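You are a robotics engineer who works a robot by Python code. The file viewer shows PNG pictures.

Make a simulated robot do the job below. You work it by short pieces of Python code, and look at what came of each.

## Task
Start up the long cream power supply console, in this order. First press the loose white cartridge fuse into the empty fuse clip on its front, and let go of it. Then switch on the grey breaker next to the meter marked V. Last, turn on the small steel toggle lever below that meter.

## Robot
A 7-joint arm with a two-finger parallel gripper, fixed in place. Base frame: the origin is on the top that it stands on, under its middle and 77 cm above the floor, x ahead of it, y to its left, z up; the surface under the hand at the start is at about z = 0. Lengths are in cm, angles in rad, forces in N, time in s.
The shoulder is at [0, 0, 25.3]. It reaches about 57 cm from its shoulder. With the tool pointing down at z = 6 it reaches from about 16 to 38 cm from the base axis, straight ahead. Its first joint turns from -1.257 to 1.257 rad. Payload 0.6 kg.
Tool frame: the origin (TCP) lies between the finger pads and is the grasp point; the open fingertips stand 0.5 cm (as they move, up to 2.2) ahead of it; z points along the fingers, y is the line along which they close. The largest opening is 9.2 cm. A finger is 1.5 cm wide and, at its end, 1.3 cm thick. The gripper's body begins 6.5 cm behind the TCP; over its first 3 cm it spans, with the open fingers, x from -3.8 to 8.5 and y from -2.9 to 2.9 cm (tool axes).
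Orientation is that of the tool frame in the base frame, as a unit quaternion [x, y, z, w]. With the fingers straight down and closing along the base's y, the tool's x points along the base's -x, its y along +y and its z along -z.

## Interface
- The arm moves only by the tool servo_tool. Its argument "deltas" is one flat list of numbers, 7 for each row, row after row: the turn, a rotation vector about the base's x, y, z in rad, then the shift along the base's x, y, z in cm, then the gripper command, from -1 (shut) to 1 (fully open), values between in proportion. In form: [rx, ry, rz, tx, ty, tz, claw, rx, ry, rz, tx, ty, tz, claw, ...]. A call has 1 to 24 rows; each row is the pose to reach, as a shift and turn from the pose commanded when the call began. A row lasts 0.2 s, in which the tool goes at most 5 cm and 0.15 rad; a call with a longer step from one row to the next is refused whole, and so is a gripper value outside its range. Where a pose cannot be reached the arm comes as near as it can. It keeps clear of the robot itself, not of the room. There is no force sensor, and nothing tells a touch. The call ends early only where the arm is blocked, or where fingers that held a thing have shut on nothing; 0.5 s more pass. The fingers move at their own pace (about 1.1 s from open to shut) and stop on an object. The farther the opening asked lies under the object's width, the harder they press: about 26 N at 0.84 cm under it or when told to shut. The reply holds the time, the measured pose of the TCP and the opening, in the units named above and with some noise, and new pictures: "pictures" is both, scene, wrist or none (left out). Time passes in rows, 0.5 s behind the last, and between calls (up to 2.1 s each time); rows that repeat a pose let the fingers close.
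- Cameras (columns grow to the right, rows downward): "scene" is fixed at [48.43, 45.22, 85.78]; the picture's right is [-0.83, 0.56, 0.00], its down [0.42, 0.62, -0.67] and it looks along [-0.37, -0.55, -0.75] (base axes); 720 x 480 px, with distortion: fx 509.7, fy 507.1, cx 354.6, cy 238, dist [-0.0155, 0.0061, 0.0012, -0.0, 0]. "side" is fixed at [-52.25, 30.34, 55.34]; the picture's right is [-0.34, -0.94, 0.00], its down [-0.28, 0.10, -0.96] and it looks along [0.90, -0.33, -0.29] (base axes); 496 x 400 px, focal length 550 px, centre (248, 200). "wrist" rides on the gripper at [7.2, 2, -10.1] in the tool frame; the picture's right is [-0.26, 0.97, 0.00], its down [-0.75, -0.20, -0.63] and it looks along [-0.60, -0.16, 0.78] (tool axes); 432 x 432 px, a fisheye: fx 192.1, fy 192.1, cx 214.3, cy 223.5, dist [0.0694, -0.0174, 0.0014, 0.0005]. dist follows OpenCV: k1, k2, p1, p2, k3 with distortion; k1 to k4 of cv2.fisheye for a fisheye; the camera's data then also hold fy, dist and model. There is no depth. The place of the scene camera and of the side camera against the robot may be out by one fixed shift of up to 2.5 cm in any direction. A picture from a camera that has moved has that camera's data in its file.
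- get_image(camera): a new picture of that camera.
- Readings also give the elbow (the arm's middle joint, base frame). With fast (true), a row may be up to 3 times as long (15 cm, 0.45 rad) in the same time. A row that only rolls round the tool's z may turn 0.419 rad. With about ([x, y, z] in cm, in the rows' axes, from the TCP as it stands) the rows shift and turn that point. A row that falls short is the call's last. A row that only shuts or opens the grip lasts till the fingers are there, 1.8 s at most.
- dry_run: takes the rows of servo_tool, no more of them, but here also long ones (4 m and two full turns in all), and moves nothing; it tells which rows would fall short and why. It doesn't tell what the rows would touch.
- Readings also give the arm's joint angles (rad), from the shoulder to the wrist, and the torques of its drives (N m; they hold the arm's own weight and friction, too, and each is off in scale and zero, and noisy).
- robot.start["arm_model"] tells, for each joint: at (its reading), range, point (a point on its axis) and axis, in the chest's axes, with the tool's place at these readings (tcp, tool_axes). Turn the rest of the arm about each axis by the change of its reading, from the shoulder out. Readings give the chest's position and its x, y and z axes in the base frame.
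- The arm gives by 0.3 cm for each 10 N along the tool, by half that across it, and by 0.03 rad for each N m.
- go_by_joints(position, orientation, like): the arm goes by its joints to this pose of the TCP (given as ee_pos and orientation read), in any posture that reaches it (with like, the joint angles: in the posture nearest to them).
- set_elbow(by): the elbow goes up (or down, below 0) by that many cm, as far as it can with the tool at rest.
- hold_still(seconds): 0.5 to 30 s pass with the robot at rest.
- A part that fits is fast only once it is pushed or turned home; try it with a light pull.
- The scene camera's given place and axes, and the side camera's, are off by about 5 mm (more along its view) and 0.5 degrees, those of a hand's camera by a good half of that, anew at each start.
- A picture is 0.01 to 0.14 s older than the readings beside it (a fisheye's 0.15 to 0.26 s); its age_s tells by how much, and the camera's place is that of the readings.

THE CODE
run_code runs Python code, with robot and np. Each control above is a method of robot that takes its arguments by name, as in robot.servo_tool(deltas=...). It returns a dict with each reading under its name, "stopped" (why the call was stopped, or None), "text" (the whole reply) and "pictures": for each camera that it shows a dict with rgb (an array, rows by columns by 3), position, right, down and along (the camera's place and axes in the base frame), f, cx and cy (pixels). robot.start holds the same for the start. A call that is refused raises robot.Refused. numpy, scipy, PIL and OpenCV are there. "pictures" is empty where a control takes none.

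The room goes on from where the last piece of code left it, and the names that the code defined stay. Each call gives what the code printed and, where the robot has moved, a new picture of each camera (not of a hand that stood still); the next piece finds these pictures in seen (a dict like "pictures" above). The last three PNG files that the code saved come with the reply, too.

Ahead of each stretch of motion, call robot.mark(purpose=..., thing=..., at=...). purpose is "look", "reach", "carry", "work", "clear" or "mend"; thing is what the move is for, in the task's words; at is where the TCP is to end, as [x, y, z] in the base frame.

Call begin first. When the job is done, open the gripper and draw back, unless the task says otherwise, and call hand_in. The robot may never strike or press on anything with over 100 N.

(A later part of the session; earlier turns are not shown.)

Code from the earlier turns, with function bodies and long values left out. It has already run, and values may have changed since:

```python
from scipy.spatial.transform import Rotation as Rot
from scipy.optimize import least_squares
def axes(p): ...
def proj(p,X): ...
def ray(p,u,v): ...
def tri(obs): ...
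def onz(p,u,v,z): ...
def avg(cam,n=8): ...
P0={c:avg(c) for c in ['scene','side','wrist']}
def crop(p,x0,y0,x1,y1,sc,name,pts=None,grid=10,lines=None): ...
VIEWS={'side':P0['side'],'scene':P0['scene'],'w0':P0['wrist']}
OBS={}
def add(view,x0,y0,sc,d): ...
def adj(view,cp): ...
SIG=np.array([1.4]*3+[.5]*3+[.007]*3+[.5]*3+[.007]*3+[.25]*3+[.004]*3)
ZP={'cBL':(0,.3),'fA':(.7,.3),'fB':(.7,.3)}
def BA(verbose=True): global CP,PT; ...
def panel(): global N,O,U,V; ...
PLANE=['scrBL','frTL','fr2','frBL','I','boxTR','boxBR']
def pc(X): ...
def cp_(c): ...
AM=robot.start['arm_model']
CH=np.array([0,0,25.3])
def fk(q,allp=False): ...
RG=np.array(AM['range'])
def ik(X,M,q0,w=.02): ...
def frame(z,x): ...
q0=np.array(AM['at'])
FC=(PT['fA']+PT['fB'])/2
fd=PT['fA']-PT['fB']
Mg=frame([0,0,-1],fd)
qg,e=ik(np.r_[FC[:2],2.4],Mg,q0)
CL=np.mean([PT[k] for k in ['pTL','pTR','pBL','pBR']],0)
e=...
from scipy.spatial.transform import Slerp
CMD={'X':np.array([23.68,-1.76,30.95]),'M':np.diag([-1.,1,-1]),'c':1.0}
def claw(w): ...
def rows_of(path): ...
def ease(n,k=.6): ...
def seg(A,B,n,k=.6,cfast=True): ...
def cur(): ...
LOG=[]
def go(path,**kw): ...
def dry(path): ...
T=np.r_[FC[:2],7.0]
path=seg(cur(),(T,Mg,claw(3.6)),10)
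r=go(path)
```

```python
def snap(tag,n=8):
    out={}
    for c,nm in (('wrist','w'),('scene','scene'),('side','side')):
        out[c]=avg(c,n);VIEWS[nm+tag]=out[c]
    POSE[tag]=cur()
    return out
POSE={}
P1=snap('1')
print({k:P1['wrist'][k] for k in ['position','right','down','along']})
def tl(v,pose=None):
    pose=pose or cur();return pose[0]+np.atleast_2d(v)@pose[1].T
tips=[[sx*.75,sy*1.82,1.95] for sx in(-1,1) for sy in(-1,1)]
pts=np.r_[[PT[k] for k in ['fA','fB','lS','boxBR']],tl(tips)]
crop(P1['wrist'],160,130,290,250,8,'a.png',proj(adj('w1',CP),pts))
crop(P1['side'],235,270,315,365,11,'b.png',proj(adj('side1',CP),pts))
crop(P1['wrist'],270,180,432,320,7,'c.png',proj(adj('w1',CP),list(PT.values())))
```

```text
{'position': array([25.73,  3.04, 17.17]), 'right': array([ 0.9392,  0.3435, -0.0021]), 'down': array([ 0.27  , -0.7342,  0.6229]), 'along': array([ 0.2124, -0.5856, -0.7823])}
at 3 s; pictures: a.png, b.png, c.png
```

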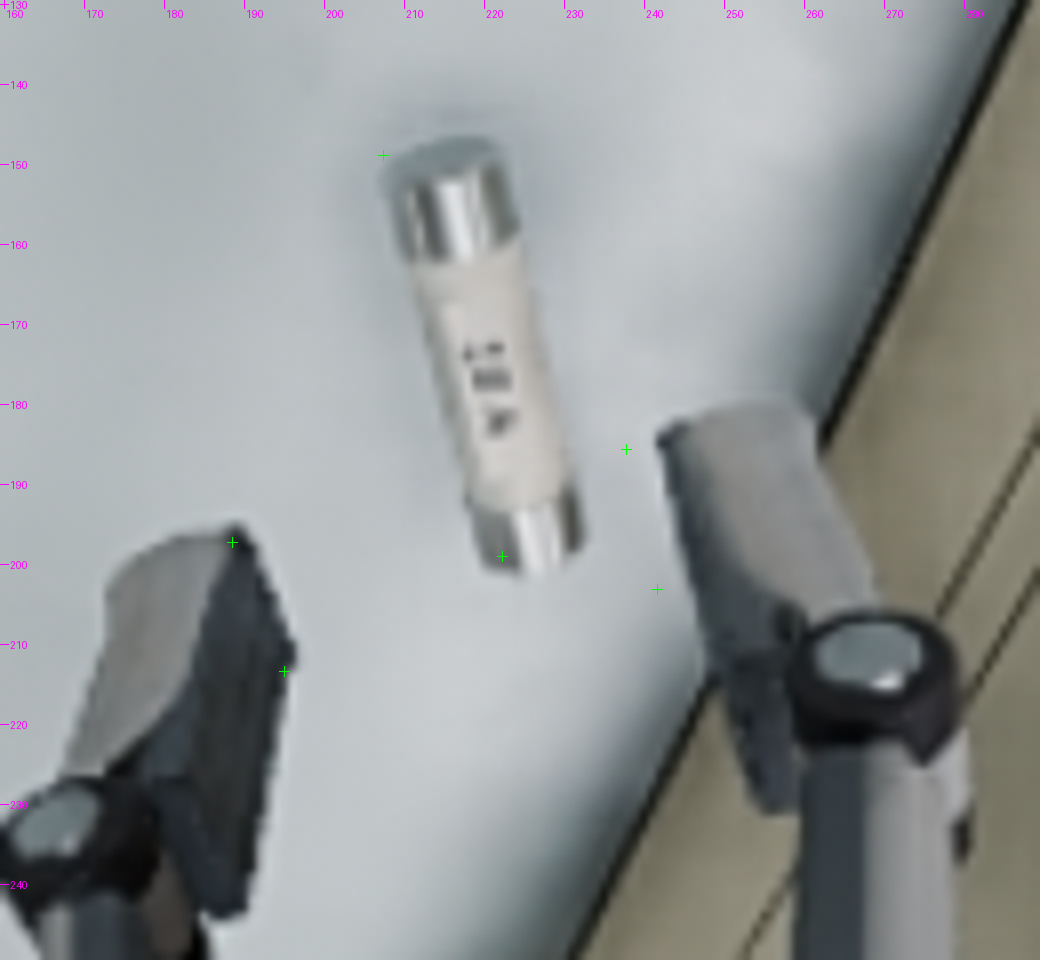

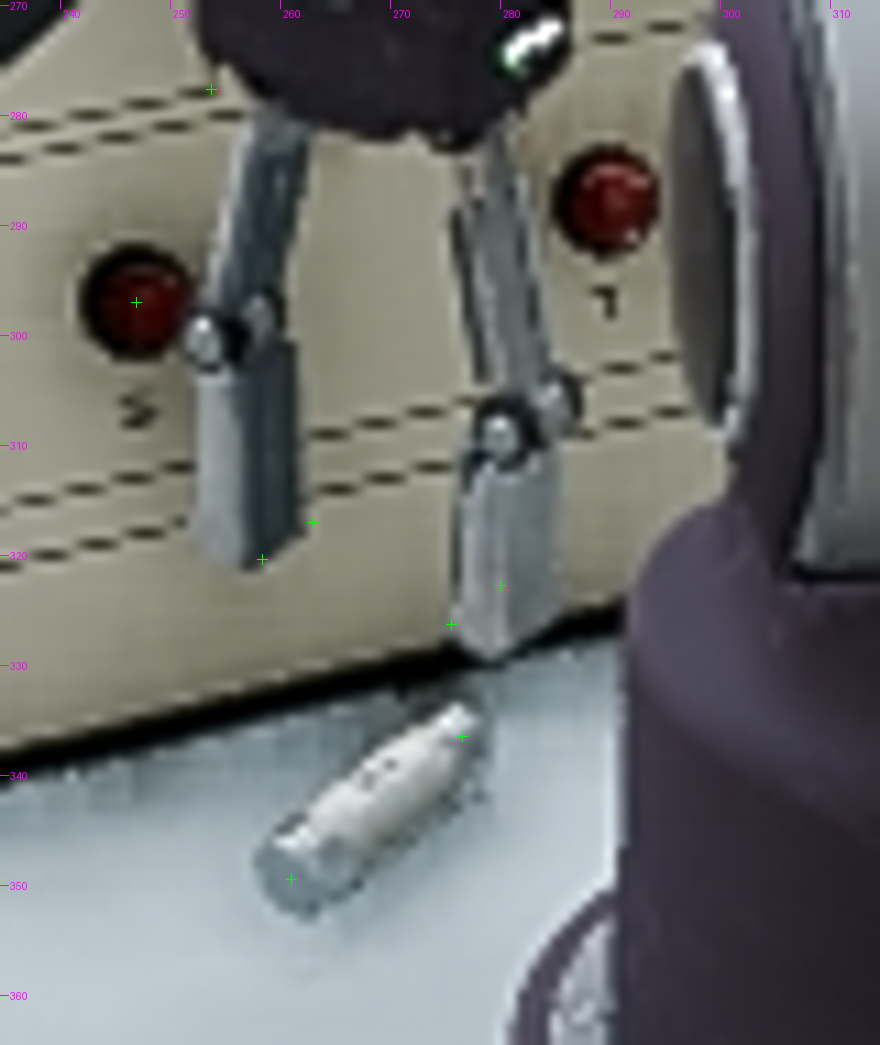

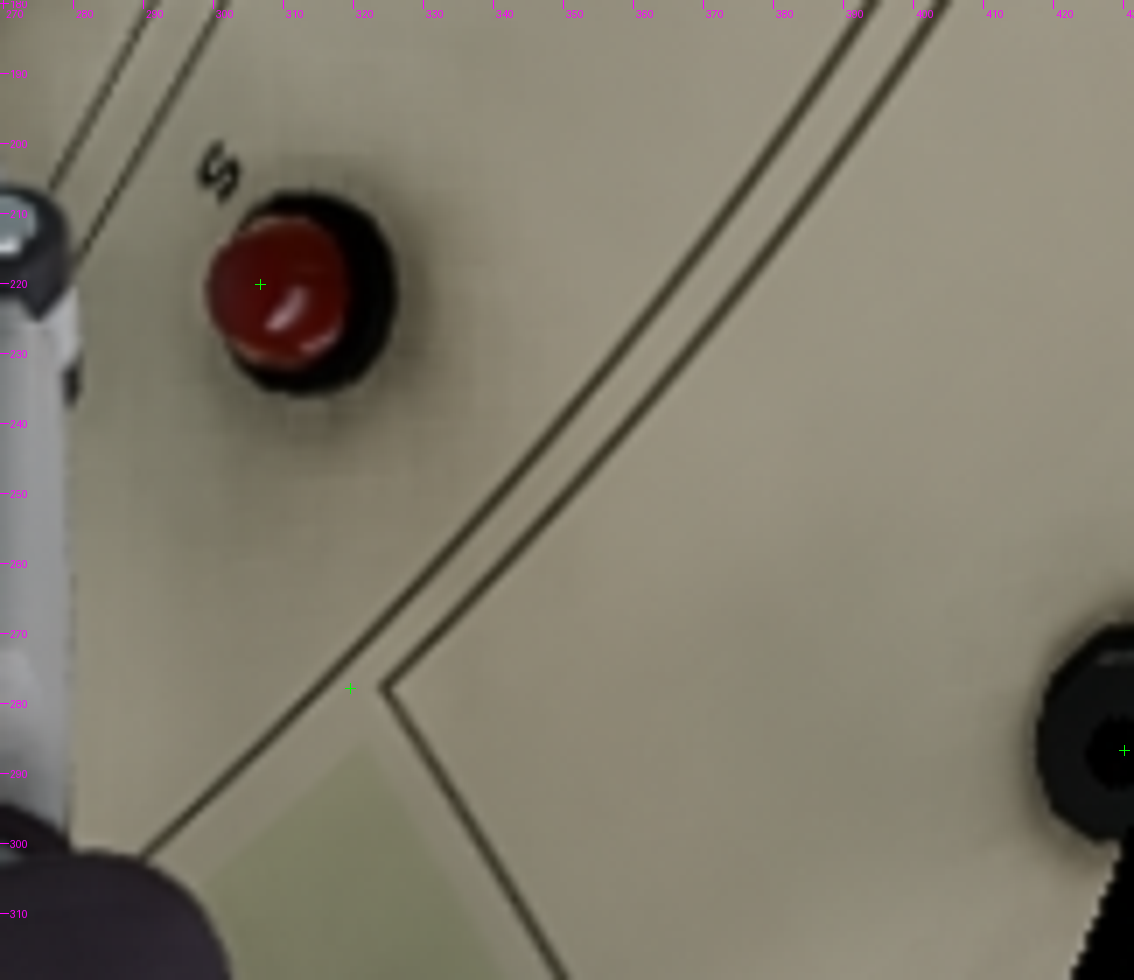

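```python
add('w1',160,130,8,dict(fA=(441,163),fB=(535,552)))
add('w1',270,180,7,dict(boxBR=(385,688),lS=(306,293)))
MEAS={'0':(np.array(robot.start['ee_pos']),Rot.from_quat(robot.start['orientation']).as_matrix())}
def meas(tag,r): MEAS[tag]=(np.array(r['ee_pos']),Rot.from_quat(r['orientation']).as_matrix())
meas('1',r)
# tool-fixed symmetric points: name -> prior (xyz, sigma); obs (name, sign, view, uv)
TP={'n0':([.75,4.6,.5],[.05,.1,.07]),'f0':([-.75,4.6,.5],[.05,.1,.07]),'n1':([.75,1.82,2.0],[.05,.1,.15]),'f1':([-.75,1.82,2.0],[.05,.1,.15]),'pin1':([1.1,2.6,-1.3],[1,1,1]),'pin0':([1.1,5.3,-2.8],[.2,1,1])}
TO=[]
def addt(view,x0,y0,sc,L):
    for k,sg,X,Y in L: TO.append((k,sg,view,np.array([x0+X/sc-.5,y0+Y/sc-.5])))
addt('w1',160,130,8,[('n1',-1,236,525),('f1',-1,296,655),('n1',1,657,438),('pin1',-1,55,825),('pin1',1,868,655)])
addt('w0',140,120,7,[('n0',-1,66,684),('f0',-1,130,785),('n0',1,1045,467),('f0',1,1052,600)])
addt('side1',235,270,11,[('pin1',1,205,342),('pin1',-1,500,440)])
import re
def tagof(v): return re.sub('^(w|side|scene)','',v) or '0'
def adjv(v,cp=None,dp=None):
    cp=CP if cp is None else cp;dp=DP if dp is None else dp
    p=adj(v,cp)
    if v[0]=='w' and tagof(v) in dp:
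        d=dp[tagof(v)];X=MEAS[tagof(v)][0];R=Rot.from_rotvec(d[3:]).as_matrix()
        p['position']=X+d[:3]+R@(p['position']-X)
        for k in('right','down','along'):p[k]=R@p[k]
    return p
def tpose(t,dp=None):
    dp=DP if dp is None else dp;d=dp.get(t,np.zeros(6));return MEAS[t][0]+d[:3],Rot.from_rotvec(d[3:]).as_matrix()@MEAS[t][1]
PS=np.array([.05]*3+[.002]*3)
def BA(verbose=True):
    global CP,PT,DP,TPV
    names=[k for k in OBS if len(OBS[k])>1];tags=list(MEAS);tn=list(TP)
    X0=np.array([PT[k] if k in PT else tri([(adj(v,CP),*uv) for v,uv in OBS[k].items()])[0] for k in names])
    idx={v:[i for i,k in enumerate(names) if v in OBS[k]] for v in VIEWS}
    uv={v:np.array([OBS[names[i]][v] for i in idx[v]]) for v in VIEWS}
    n1=21+6*len(tags);n2=n1+3*len(tn)
    def un(x):
        return x[:21]*SIG,{t:x[21+6*i:27+6*i]*PS for i,t in enumerate(tags)},{k:np.array(TP[k][0])+x[n1+3*i:n1+3*i+3]*TP[k][1] for i,k in enumerate(tn)},x[n2:].reshape(-1,3)
    def f(x):
        cp,dp,tp,X=un(x);r=[x[:n2]];cams={v:adjv(v,cp,dp) for v in VIEWS if idx[v] or any(o[2]==v for o in TO)};ps={t:tpose(t,dp) for t in tags}
        for v in VIEWS:
            if idx[v]: r.append(((proj(cams[v],X[idx[v]])-uv[v])/.5).ravel())
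        r.append([(X[names.index(k),2]-z)/s for k,(z,s) in ZP.items() if k in names])
        for k,sg,v,o in TO: r.append((proj(cams[v],tl(tp[k]*[1,sg,1],ps[tagof(v)]))[0]-o)/.6)
        return np.concatenate(r)
    so=least_squares(f,np.r_[CP/SIG,np.zeros(n2-21),X0.ravel()],loss='soft_l1',f_scale=2,max_nfev=25)
    CP,DP,TPV,X=un(so.x);PT=dict(zip(names,X))
    C=np.linalg.inv(so.jac.T@so.jac);sd=np.sqrt(np.diag(C))[n2:].reshape(-1,3)
    print('cp',CP.round(3));print({k:v.round(3) for k,v in DP.items()});print({k:v.round(2) for k,v in TPV.items()});print('toolres',(so.fun[-2*len(TO):]*.6).round(1))
    for i,k in enumerate(names):
        if verbose is True or k in verbose: print(k,PT[k].round(2),sd[i].round(2),{v:round(float(np.linalg.norm(proj(adjv(v),PT[k])[0]-OBS[k][v])),1) for v in OBS[k]})
BA(['fA','fB','lS','boxBR','cBL','pTL','pBR']);panel()
```

```text
cp [-0.225 -1.432 -0.795 -0.258  0.094  0.005  0.     0.004 -0.001  0.227 -0.265 -0.103  0.007  0.006  0.001 -0.166  0.021  0.534  0.003  0.     0.004]
{'0': array([ 0.011, -0.01 , -0.002, -0.   , -0.   , -0.001]), '1': array([-0.011,  0.012,  0.017, -0.001,  0.   ,  0.   ])}
{'n0': array([0.75, 4.67, 0.45]), 'f0': array([-0.72,  4.69,  0.51]), 'n1': array([0.73, 1.87, 1.94]), 'f1': array([-0.75,  1.8 ,  2.01]), 'pin1': array([ 0.69,  2.88, -1.66]), 'pin0': array([ 1.1,  5.3, -2.8])}
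toolres [-0.   0.5 -0.1  0.  -0.4 -0.7 -0.4 -0.1 -0.4  0.1  0.9 -0.2  0.7  0.6  0.4 -0.2  0.1 -0.4  0.2  0.   0.9 -0.1]
cBL [29.94 32.27 -0.06] [0.2  0.17 0.19] {'side': 0.1, 'w0': 0.1}
lS [34.32 -1.91  7.41] [0.17 0.1  0.18] {'side': 0.1, 'w0': 0.2, 'w1': 0.1}
boxBR [35.39 -3.71 10.53] [0.16 0.11 0.15] {'side': 0.2, 'w0': 0.5, 'w1': 0.1}
pTL [36.48 -7.32 19.67] [0.13 0.1  0.15] {'side': 0.1, 'w0': 0.1, 'scene': 0.2}
pBR [35.54 -8.94 15.72] [0.13 0.1  0.15] {'side': 0.2, 'w0': 0.2, 'scene': 0.0}
fA [27.31 -2.04  0.44] [0.08 0.08 0.15] {'side': 0.4, 'w0': 0.2, 'scene': 0.6, 'w1': 0.5}
fB [30.19 -6.26  0.49] [0.09 0.1  0.16] {'side': 0.5, 'w0': 0.3, 'scene': 0.8, 'w1': 0.4}
N [-0.9628 -0.0843  0.2566] U [-0.0872  0.9962  0.    ] V [0.2556 0.0224 0.9665] tilt 14.87 yaw 5.0 res [-0.02  0.02  0.03 -0.04  0.01 -0.09  0.09]
at 3 s; pictures: none, as the robot has not moved
```

```python
FC=(PT['fA']+PT['fB'])/2;fd=PT['fA']-PT['fB'];Mg=frame([0,0,-1],fd)
G=np.r_[FC[:2]+[0,0.03],2.27]
path=seg(cur(),(G,Mg,claw(3.0)),5)
path+= [(G,Mg,claw(3.0)),(G,Mg,-1)]
robot.mark(purpose='reach',thing='white cartridge fuse',at=G.tolist())
r=go(path);meas('2',r)
P2=snap('2')
crop(P2['wrist'],160,140,290,260,8,'a.png',proj(adjv('w2'),[PT['fA'],PT['fB']]))
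crop(P2['side'],235,290,315,375,11,'b.png')
```

```text
t: 5.1
ee_pos: [28.78, -4.2, 2.26]
orientation: [0.467, 0.884, -0.001, 0.003]
opening: 1.35
joint angles: [0.243, 0.925, 0.176, 1.625, 0.175, 0.59, 0.738]
joint torques: [0.15, -4.58, 0.31, -1.5, 0.0, 0.01, 0.02]
elbow: [16.05, -3.86, 35.26]
joints allow a turn about the tool's z of: [2.793, -4.538]
chest position: [-0.03, 0.1, 25.3]
chest axes: [[1.0, 0.0, 0.0], [0.0, 1.0, 0.0], [0.0, 0.0, 1.0]]
stopped None err [ 0.03 -0.08 -0.01] [-0.005 -0.004  0.001]
at 5 s; pictures: scene, wrist, side, a.png, b.png
```

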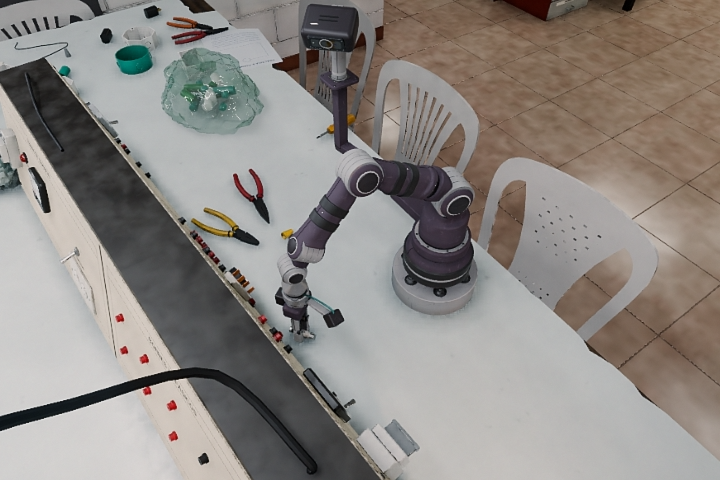

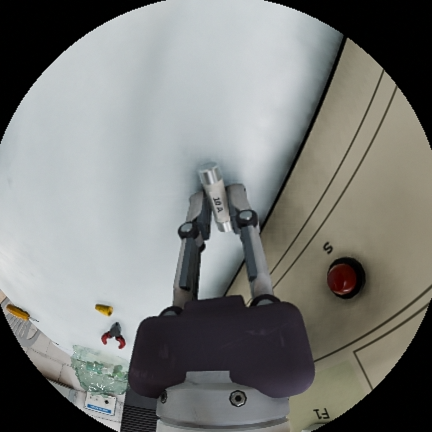

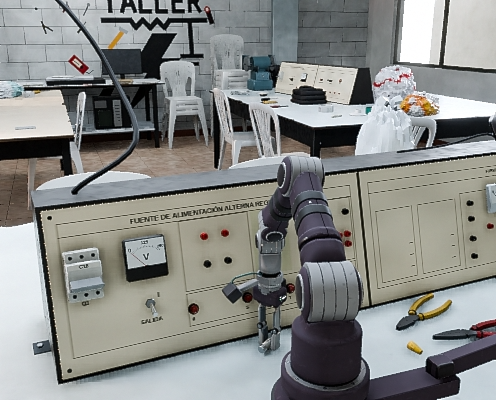

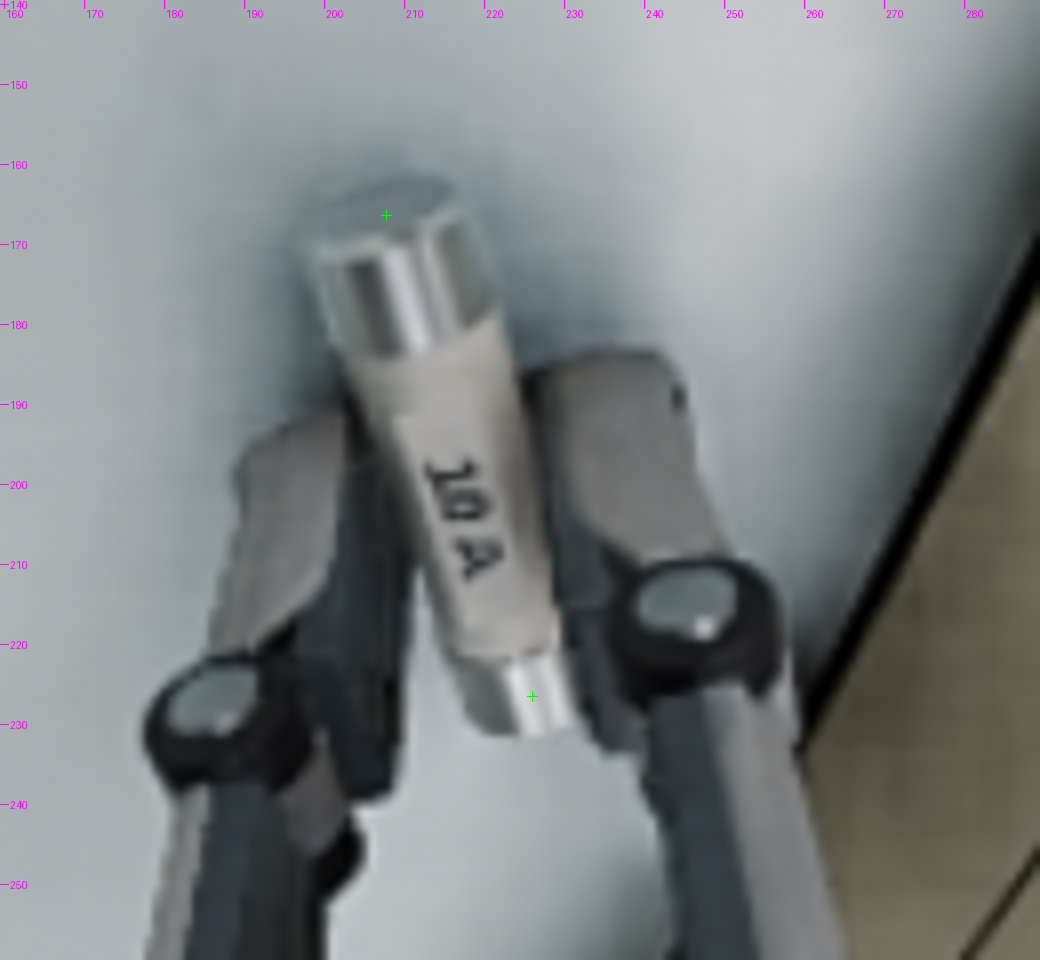

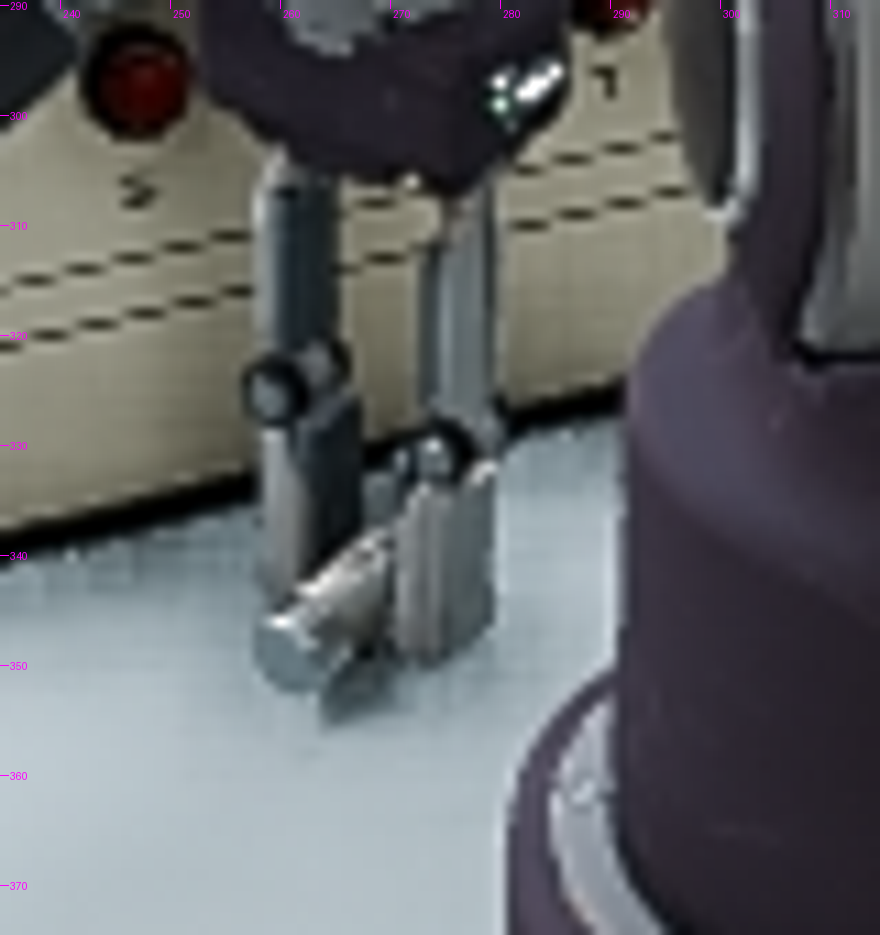

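```python
CL=np.mean([PT[k] for k in ['pTL','pTR','pBL','pBR']],0);print(CL)
Mi=frame(-N,-V)
Xp=CL+4.8*N
def bez(Ps,s):
    Ps=[np.array(p,float) for p in Ps]
    while len(Ps)>1: Ps=[a*(1-s)+b*s for a,b in zip(Ps[:-1],Ps[1:])]
    return Ps[0]
A=cur();sl=Slerp([0,1],Rot.from_matrix([A[1],Mi]));n=20
path=[]
for s in ease(n,.5):
    u=np.clip((s-.08)/.92,0,1)
    path.append((bez([A[0],A[0]+[0,0,9],Xp+[-2,1,-1],Xp],s),sl(u).as_matrix(),-1))
dry(path)
q=np.array(r['joint angles'])
for X,M,c in path:
    q,e=ik(X,M,q);pts=tl([[2.6,0,2.4],[-2.6,0,2.4],[-3.8,2.9,-6.5],[-3.8,-2.9,-6.5],[8.5,2.9,-6.5]],(X,M))
    print(X.round(1),q.round(2),round(e,2),pc(pts)[:,2].round(1))
```

```text
[35.99291178 -8.15059114 17.68892244]
every row is in reach
[28.8 -4.1  3. ] [0.25 0.89 0.18 1.63 0.17 0.62 0.74] 0.0 [5.2 2.7 2.  6.9 7.8]
[28.8 -4.2  4. ] [0.25 0.86 0.18 1.64 0.17 0.64 0.74] 0.0 [5.4 3.  2.3 7.1 8.1]
[28.8 -4.2  5. ] [0.25 0.8  0.18 1.7  0.17 0.61 0.72] 0.0 [5.7 3.1 2.7 7.5 8.7]
[28.8 -4.3  6.2] [0.24 0.71 0.18 1.79 0.17 0.54 0.69] 0.0 [5.9 3.2 3.4 8.  9.6]
[28.8 -4.5  7.4] [0.24 0.63 0.18 1.89 0.17 0.45 0.66] 0.0 [ 6.   3.3  4.2  8.6 10.5]
[28.9 -4.7  8.7] [0.24 0.54 0.18 1.98 0.17 0.37 0.62] 0.0 [ 6.2  3.5  5.   9.1 11.5]
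[29. -5. 10.] [0.25 0.46 0.18 2.07 0.16 0.27 0.57] 0.0 [ 6.3  3.6  5.9  9.7 12.3]
[29.1 -5.3 11.2] [0.26 0.38 0.17 2.16 0.14 0.18 0.51] 0.0 [ 6.4  3.7  6.8 10.3 13.1]
[29.2 -5.6 12.5] [0.28 0.31 0.16 2.24 0.11 0.07 0.44] 0.0 [ 6.4  3.8  7.7 10.8 13.8]
[29.3 -6.  13.6] [ 0.3   0.25  0.15  2.31  0.07 -0.03  0.36] 0.0 [ 6.4  3.9  8.6 11.3 14.4]
[29.5 -6.3 14.6] [ 0.34  0.21  0.13  2.37  0.01 -0.15  0.25] 0.0 [ 6.3  4.   9.4 11.8 14.8]
[29.7 -6.7 15.6] [ 0.39  0.18  0.1   2.43 -0.08 -0.26  0.13] 0.0 [ 6.1  4.1 10.2 12.2 15. ]
[29.9 -7.1 16.4] [ 0.44  0.18  0.07  2.47 -0.2  -0.36 -0.03] 0.0 [ 6.   4.1 10.8 12.5 15.1]
[30.1 -7.4 17.1] [ 0.52  0.2   0.04  2.5  -0.35 -0.46 -0.21] 0.0 [ 5.7  4.2 11.4 12.8 15.1]
[30.3 -7.7 17.6] [ 0.6   0.25  0.01  2.51 -0.53 -0.53 -0.43] 0.0 [ 5.5  4.2 11.9 12.9 14.9]
[30.6 -8.  18.1] [ 0.69  0.32 -0.    2.51 -0.72 -0.57 -0.67] 0.0 [ 5.2  4.2 12.3 13.  14.6]
[30.8 -8.2 18.4] [ 0.77  0.41 -0.    2.51 -0.89 -0.58 -0.89] 0.0 [ 4.9  4.2 12.6 13.1 14.2]
[31.  -8.3 18.7] [ 0.83  0.49  0.    2.49 -1.03 -0.58 -1.07] 0.0 [ 4.6  4.2 12.8 13.1 13.8]
[31.2 -8.5 18.8] [ 0.88  0.57  0.01  2.47 -1.14 -0.56 -1.22] 0.0 [ 4.3  4.2 12.9 13.1 13.4]
[31.4 -8.6 18.9] [ 0.92  0.63  0.02  2.44 -1.21 -0.54 -1.32] 0.0 [ 4.1  4.1 13.  13.  13. ]
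at 5 s; pictures: scene, wrist, side
```

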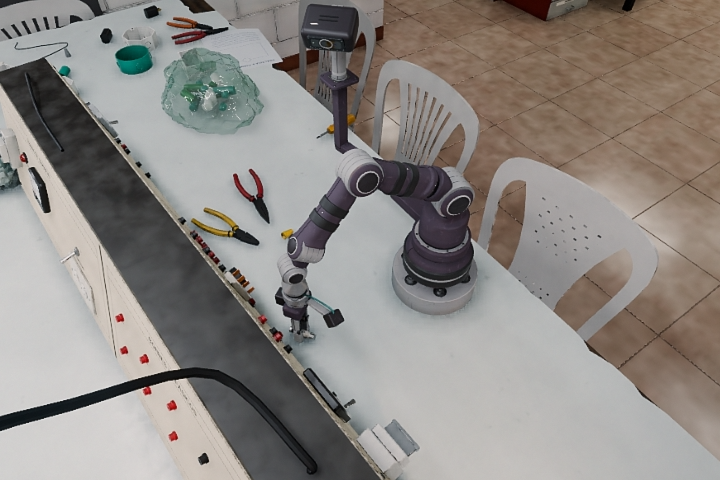

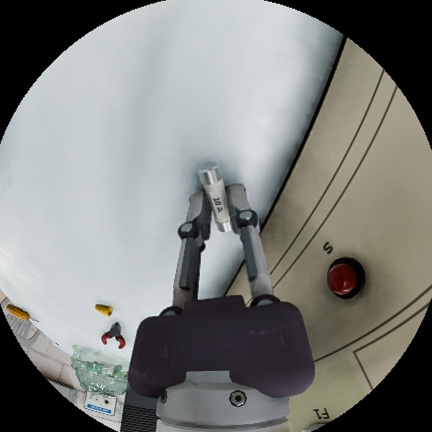

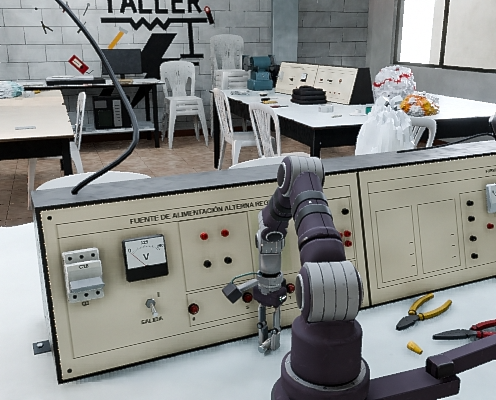

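```python
robot.mark(purpose='carry',thing='white cartridge fuse',at=Xp.tolist())
r=go(path);meas('3',r)
P3=snap('3')
pr=[PT[k] for k in ['pTL','pTR','pBL','pBR']]
crop(P3['wrist'],160,130,290,260,8,'a.png',proj(adjv('w3'),pr))
crop(P3['scene'],210,240,310,320,11,'b.png',proj(adjv('scene3'),pr))
crop(P3['wrist'],0,0,432,432,3,'c.png',proj(adjv('w3'),list(PT.values())),grid=20)
```

```text
t: 9.9
ee_pos: [31.4, -8.62, 18.86]
orientation: [-0.036, 0.792, 0.026, 0.609]
opening: 1.35
joint angles: [0.892, 0.63, -0.016, 2.438, -1.23, -0.534, -1.325]
joint torques: [0.32, -2.86, 0.58, -0.84, -1.07, -0.28, -0.02]
elbow: [8.33, -10.21, 39.31]
joints allow a turn about the tool's z of: [4.363, -1.571]
chest position: [-0.03, 0.1, 25.3]
chest axes: [[1.0, 0.0, 0.0], [0.0, 1.0, 0.0], [0.0, 0.0, 1.0]]
stopped None err [ 0.03 -0.06 -0.06] [-0.003  0.     0.001]
at 10 s; pictures: scene, wrist, side, a.png, b.png, c.png
```

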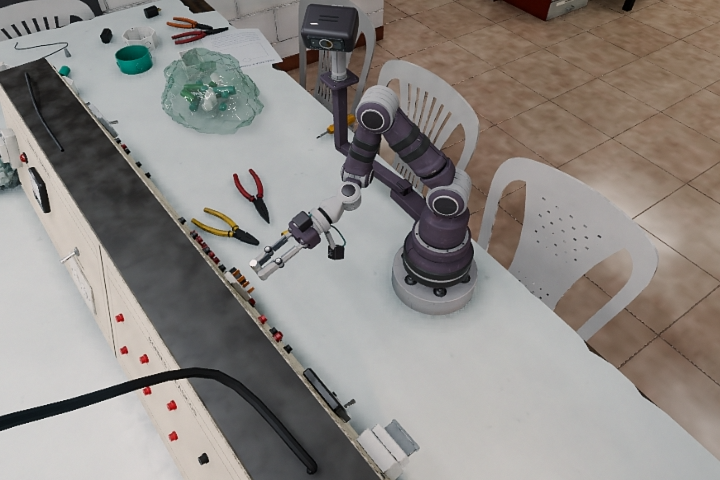

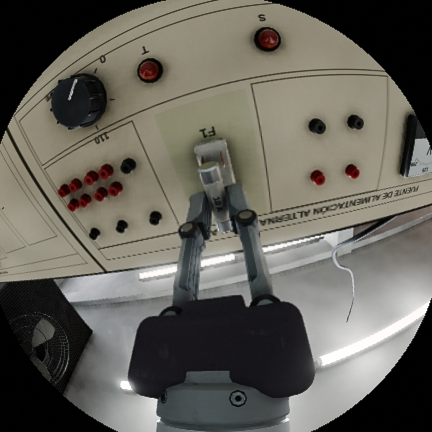

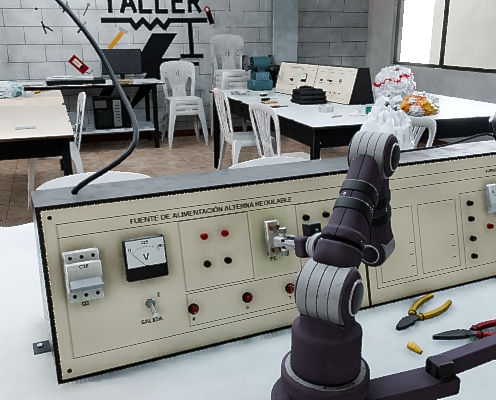

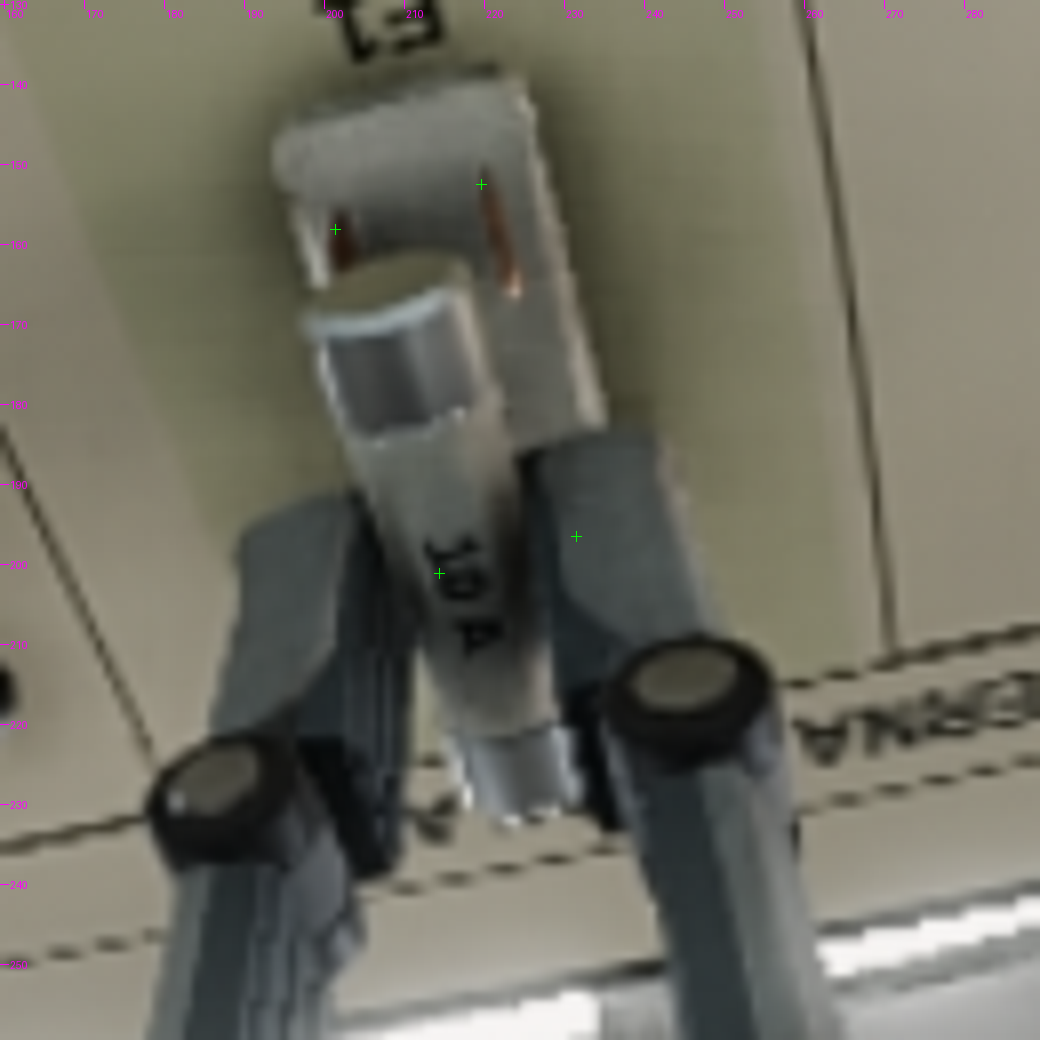

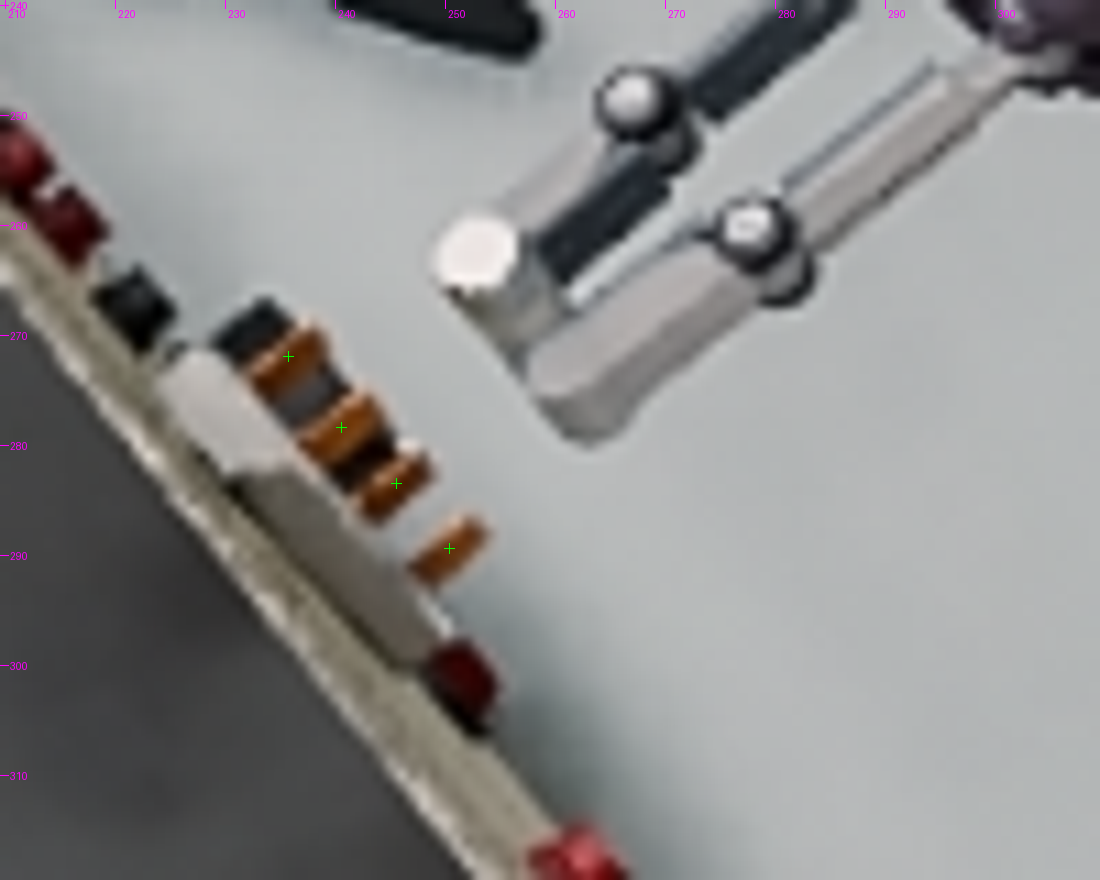

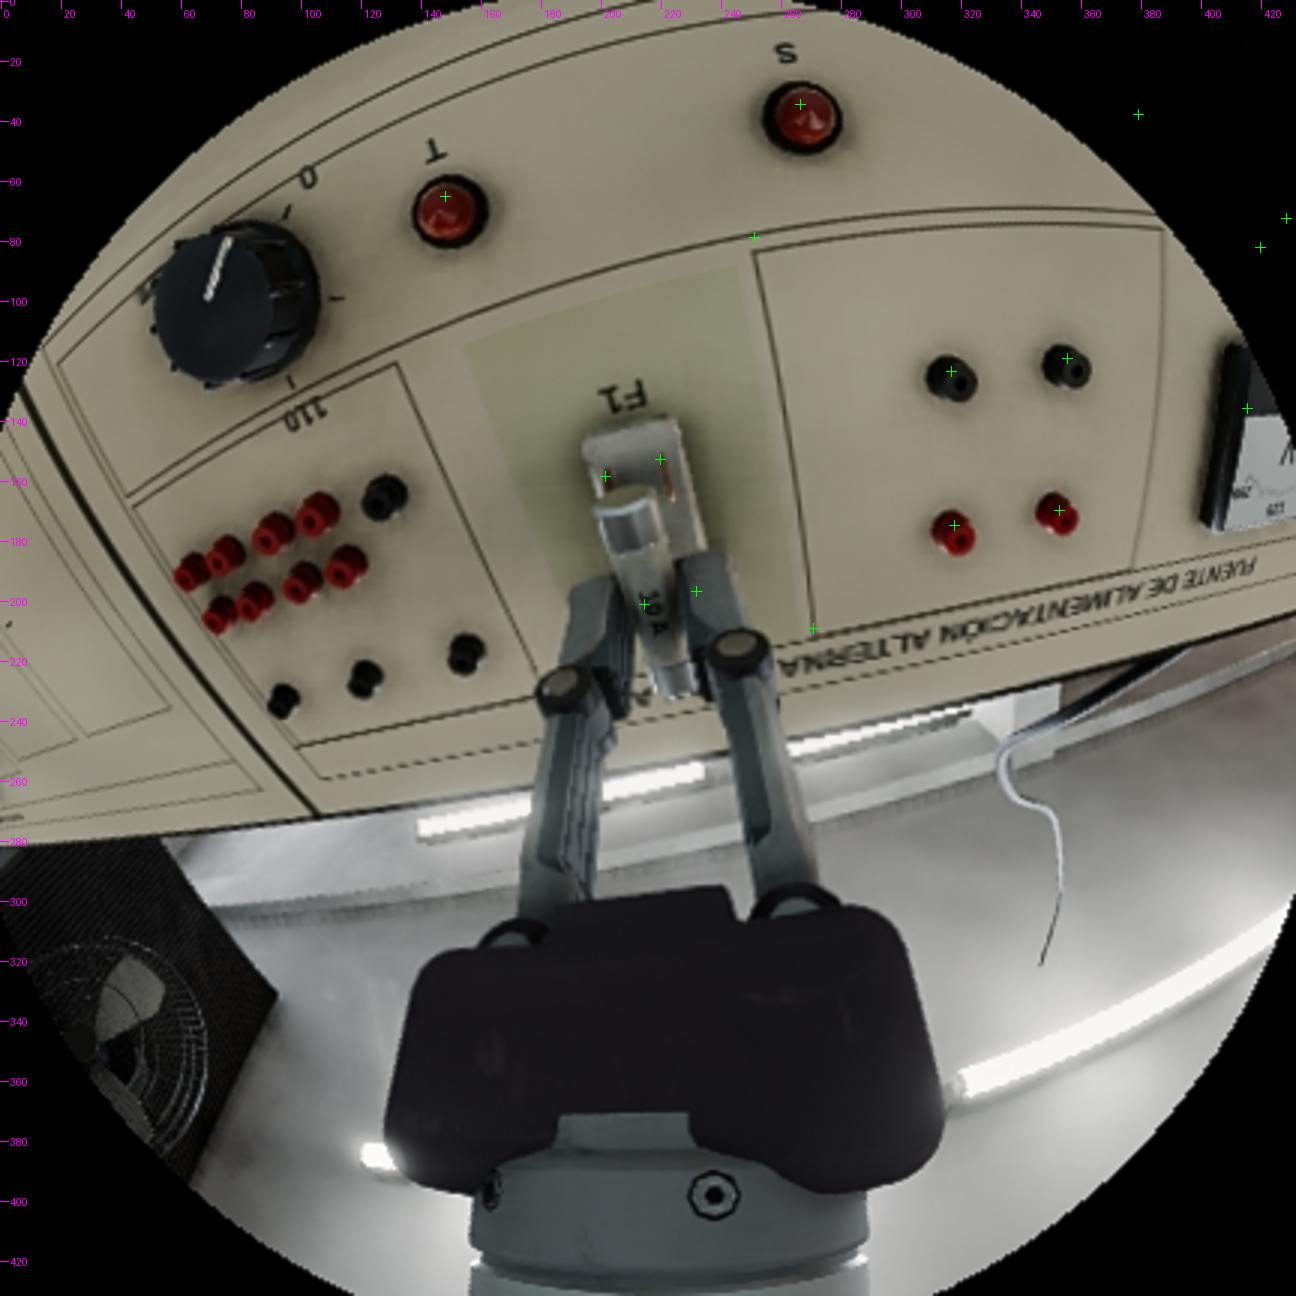

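```python
add('w3',0,0,3,dict(lS=(802,118),lT=(450,211),boxBR=(753,252),b2=(952,378),b1=(1066,366),r2=(953,533),r1=(1056,514),mBR=(1245,417),mTR=(1224,531),boxBL=(1163,230),boxTL=(1131,571),box2BL=(397,362)))
add('w3',160,130,8,dict(boxTR=(894,661),pBL=(501,231)))
add('side',170,190,6,dict(boxBL=(98,609),boxTL=(50,188)))
add('w0',140,120,7,dict(box2BL=(235,677)))
TP.update({'pinA':([.75,1.7,-1.45],[.15,.3,.3]),'pinB':([-.75,1.7,-1.45],[.15,.3,.3]),'hA':([2.55,0,1.7],[.5,.03,.5]),'hB':([-2.55,0,1.7],[.5,.03,.5])})
addt('w3',160,130,8,[('pinA',-1,213,783),('pinA',1,686,680),('hA',1,388,291)])
addt('w2',160,140,8,[('pinA',-1,213,703),('pinA',1,686,600),('hA',1,386,214),('hB',1,522,692)])
addt('side2',235,290,11,[('pinA',1,273,390),('pinA',-1,437,455),('hA',1,286,655)])
addt('scene3',210,240,11,[('pinB',-1,631,98),('pinB',1,748,227),('hB',1,477,252)])
PLANE+=['boxBL','boxTL']
BA(['fA','fB','lS','lT','boxBR','boxTR','cBL','pTL','pTR','pBL','pBR','r2','b2','mBR']);panel()
crop(P3['side'],245,205,325,275,12,'b.png',proj(adjv('side3'),tl([TPV['hA'],TPV['hB']],tpose('3'))))
CL=np.mean([PT[k] for k in ['pTL','pTR','pBL','pBR']],0);X3,M3=tpose('3')
for k in ['pTL','pTR','pBL','pBR']:print(k,((PT[k]-X3)@M3).round(2),pc(PT[k]).round(2))
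print((np.array([U,V,N])@M3).round(3))
```

```text
cp [-0.483 -1.106 -0.477 -0.482  0.071 -0.049 -0.001  0.003  0.001  0.403 -0.206 -0.011  0.006  0.007 -0.002 -0.179  0.034  0.261  0.005 -0.     0.004]
{'0': array([ 0.03 ,  0.01 ,  0.002, -0.001, -0.001,  0.   ]), '1': array([-0.024, -0.025,  0.03 , -0.001,  0.   , -0.   ]), '2': array([ 0.011,  0.019,  0.005,  0.   , -0.   , -0.   ]), '3': array([-0.016, -0.004, -0.028,  0.001,  0.   , -0.   ])}
{'n0': array([0.76, 4.77, 0.45]), 'f0': array([-0.73,  4.77,  0.49]), 'n1': array([0.74, 1.91, 1.95]), 'f1': array([-0.75,  1.83,  2.  ]), 'pin1': array([ 0.75,  2.92, -1.77]), 'pin0': array([ 1.1,  5.3, -2.8]), 'pinA': array([ 0.67,  1.7 , -1.64]), 'pinB': array([-0.77,  1.64, -1.73]), 'hA': array([2.55, 0.01, 1.77]), 'hB': array([-2.29, -0.02,  1.58])}
toolres [ 0.1  0.6  0.  -0.  -0.4 -0.6 -0.5 -0.1 -0.6  0.2  1.  -0.2  0.8  0.5  0.4 -0.1  0.1 -0.4  0.1  0.   1.   0.1 -1.  -2.8 -1.  -2.4 -1.3 -1.8  1.1  1.8  0.8  2.5  0.8  2.1  0.5 -0.  -0.2  0.1  0.5
 -0.1  0.3  0.1 -0.1  0.1  0.   0.1  0.1  0.2]
mBR [34.19 13.03 16.87] [0.09 0.09 0.08] {'side': 0.4, 'w0': 0.2, 'w3': 0.1}
cBL [29.9  32.46 -0.04] [0.18 0.15 0.16] {'side': 0.2, 'w0': 0.2}
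r2 [37.05  1.45 19.83] [0.08 0.06 0.07] {'side': 0.2, 'w0': 0.1, 'scene': 0.1, 'w3': 0.1}
b2 [35.76  1.32 14.93] [0.08 0.06 0.07] {'side': 0.2, 'w0': 0.1, 'scene': 0.6, 'w3': 0.3}
lS [34.32 -1.86  7.58] [0.09 0.05 0.08] {'side': 0.3, 'w0': 0.4, 'w1': 0.2, 'w3': 0.0}
lT [ 34.97 -10.9    7.65] [0.18 0.07 0.11] {'side': 0.2, 'w0': 0.1, 'w3': 0.1}
boxTR [38.63 -3.41 22.98] [0.1  0.06 0.08] {'side': 0.3, 'w0': 0.2, 'w3': 0.1}
boxBR [35.47 -3.72 10.69] [0.09 0.05 0.07] {'side': 0.1, 'w0': 0.6, 'w1': 0.2, 'w3': 0.4}
pTL [36.42 -7.27 19.89] [0.1  0.08 0.1 ] {'side': 0.1, 'w0': 0.2, 'scene': 0.3}
pTR [36.51 -8.84 19.95] [0.1  0.08 0.11] {'side': 0.2, 'w0': 0.1, 'scene': 0.1}
pBL [35.26 -7.36 16.01] [0.09 0.05 0.06] {'side': 0.3, 'w0': 0.5, 'scene': 0.9, 'w3': 0.4}
pBR [35.48 -8.9  15.94] [0.1  0.08 0.11] {'side': 0.3, 'w0': 0.2, 'scene': 0.1}
fA [27.27 -2.    0.53] [0.07 0.07 0.12] {'side': 0.5, 'w0': 0.1, 'scene': 0.7, 'w1': 0.5}
fB [30.16 -6.25  0.59] [0.08 0.08 0.13] {'side': 0.6, 'w0': 0.3, 'scene': 0.6, 'w1': 0.4}
N [-0.964  -0.0829  0.2528] U [-0.0857  0.9963  0.    ] V [0.2519 0.0217 0.9675] tilt 14.64 yaw 4.92 res [ 0.02 -0.02 -0.01 -0.01 -0.   -0.   -0.03  0.02  0.04]
pTL [-2.35  0.91  4.69] [-23.76   4.98   1.67]
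pTR [-2.39 -0.67  4.62] [-25.33   5.02   1.73]
pBL [1.7  0.92 4.57] [-23.75   0.93   1.81]
pBR [ 1.75 -0.63  4.66] [-25.3    0.88   1.71]
[[-0.002  1.     0.002]
 [-1.    -0.002 -0.005]
 [ 0.005  0.002 -1.   ]]
at 10 s; pictures: b.png
```

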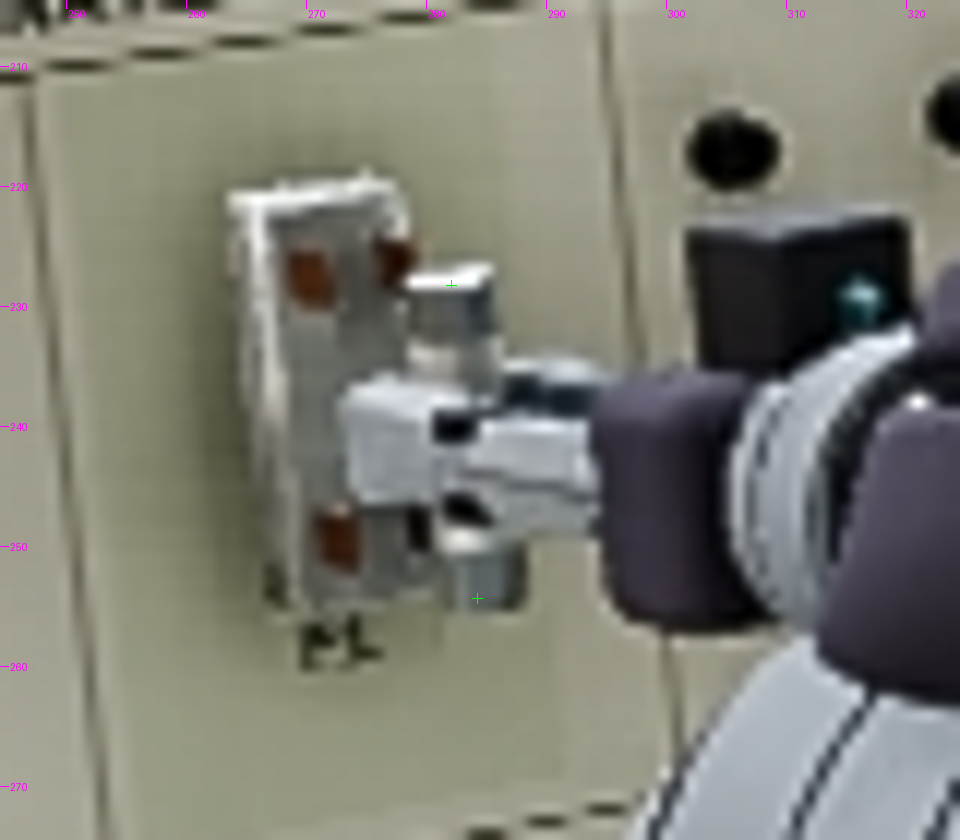

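```python
for t in MEAS:
    X,M=MEAS[t];p=VIEWS['w'+t];print(t,((p['position']-X)@M).round(2),(axes(p)@M).round(4).tolist())
for i in range(3):
    g=robot.get_image(camera='wrist');print(g.keys(),g['pictures']['wrist']['position'],g['pictures']['wrist']['along'])
print(seen['wrist']['position'],seen['wrist']['along'])
print([(k,sg,v,o.round(1)) for k,sg,v,o in TO[11:18]])
print(tl([7.2,2,-10.1]))
```

```text
0 [  7.31   1.86 -10.14] [[-0.2618, 0.9651, -0.0], [-0.7526, -0.2042, -0.626], [-0.6041, -0.1639, 0.7798]]
1 [  7.2    1.93 -10.15] [[-0.2612, 0.9653, 0.0008], [-0.7544, -0.2036, -0.6241], [-0.6022, -0.1636, 0.7814]]
2 [  7.27   1.9  -10.12] [[-0.2633, 0.9647, 0.0011], [-0.7538, -0.205, -0.6243], [-0.602, -0.1652, 0.7812]]
3 [  7.03   1.93 -10.22] [[-0.263, 0.9648, -0.0005], [-0.7519, -0.2053, -0.6265], [-0.6045, -0.1644, 0.7794]]
dict_keys(['stopped', 'text', 'taken', 'pictures']) [19.59 -7.74 14.69] [ 0.9195 -0.0822  0.3843]
dict_keys(['stopped', 'text', 'taken', 'pictures']) [19.59 -7.74 14.69] [ 0.9195 -0.0822  0.3843]
dict_keys(['stopped', 'text', 'taken', 'pictures']) [19.59 -7.74 14.69] [ 0.9195 -0.0822  0.3843]
[19.59 -7.74 14.69] [ 0.9195 -0.0822  0.3843]
[('pinA', -1, 'w3', array([186.1, 227.4])), ('pinA', 1, 'w3', array([245.2, 214.5])), ('hA', 1, 'w3', array([208. , 165.9])), ('pinA', -1, 'w2', array([186.1, 227.4])), ('pinA', 1, 'w2', array([245.2, 214.5])), ('hA', 1, 'w2', array([207.8, 166.2])), ('hB', 1, 'w2', array([224.8, 226. ]))]
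[[19.6319077  -7.57555292 14.55254294]]
at 10 s; pictures: none, as the robot has not moved
```

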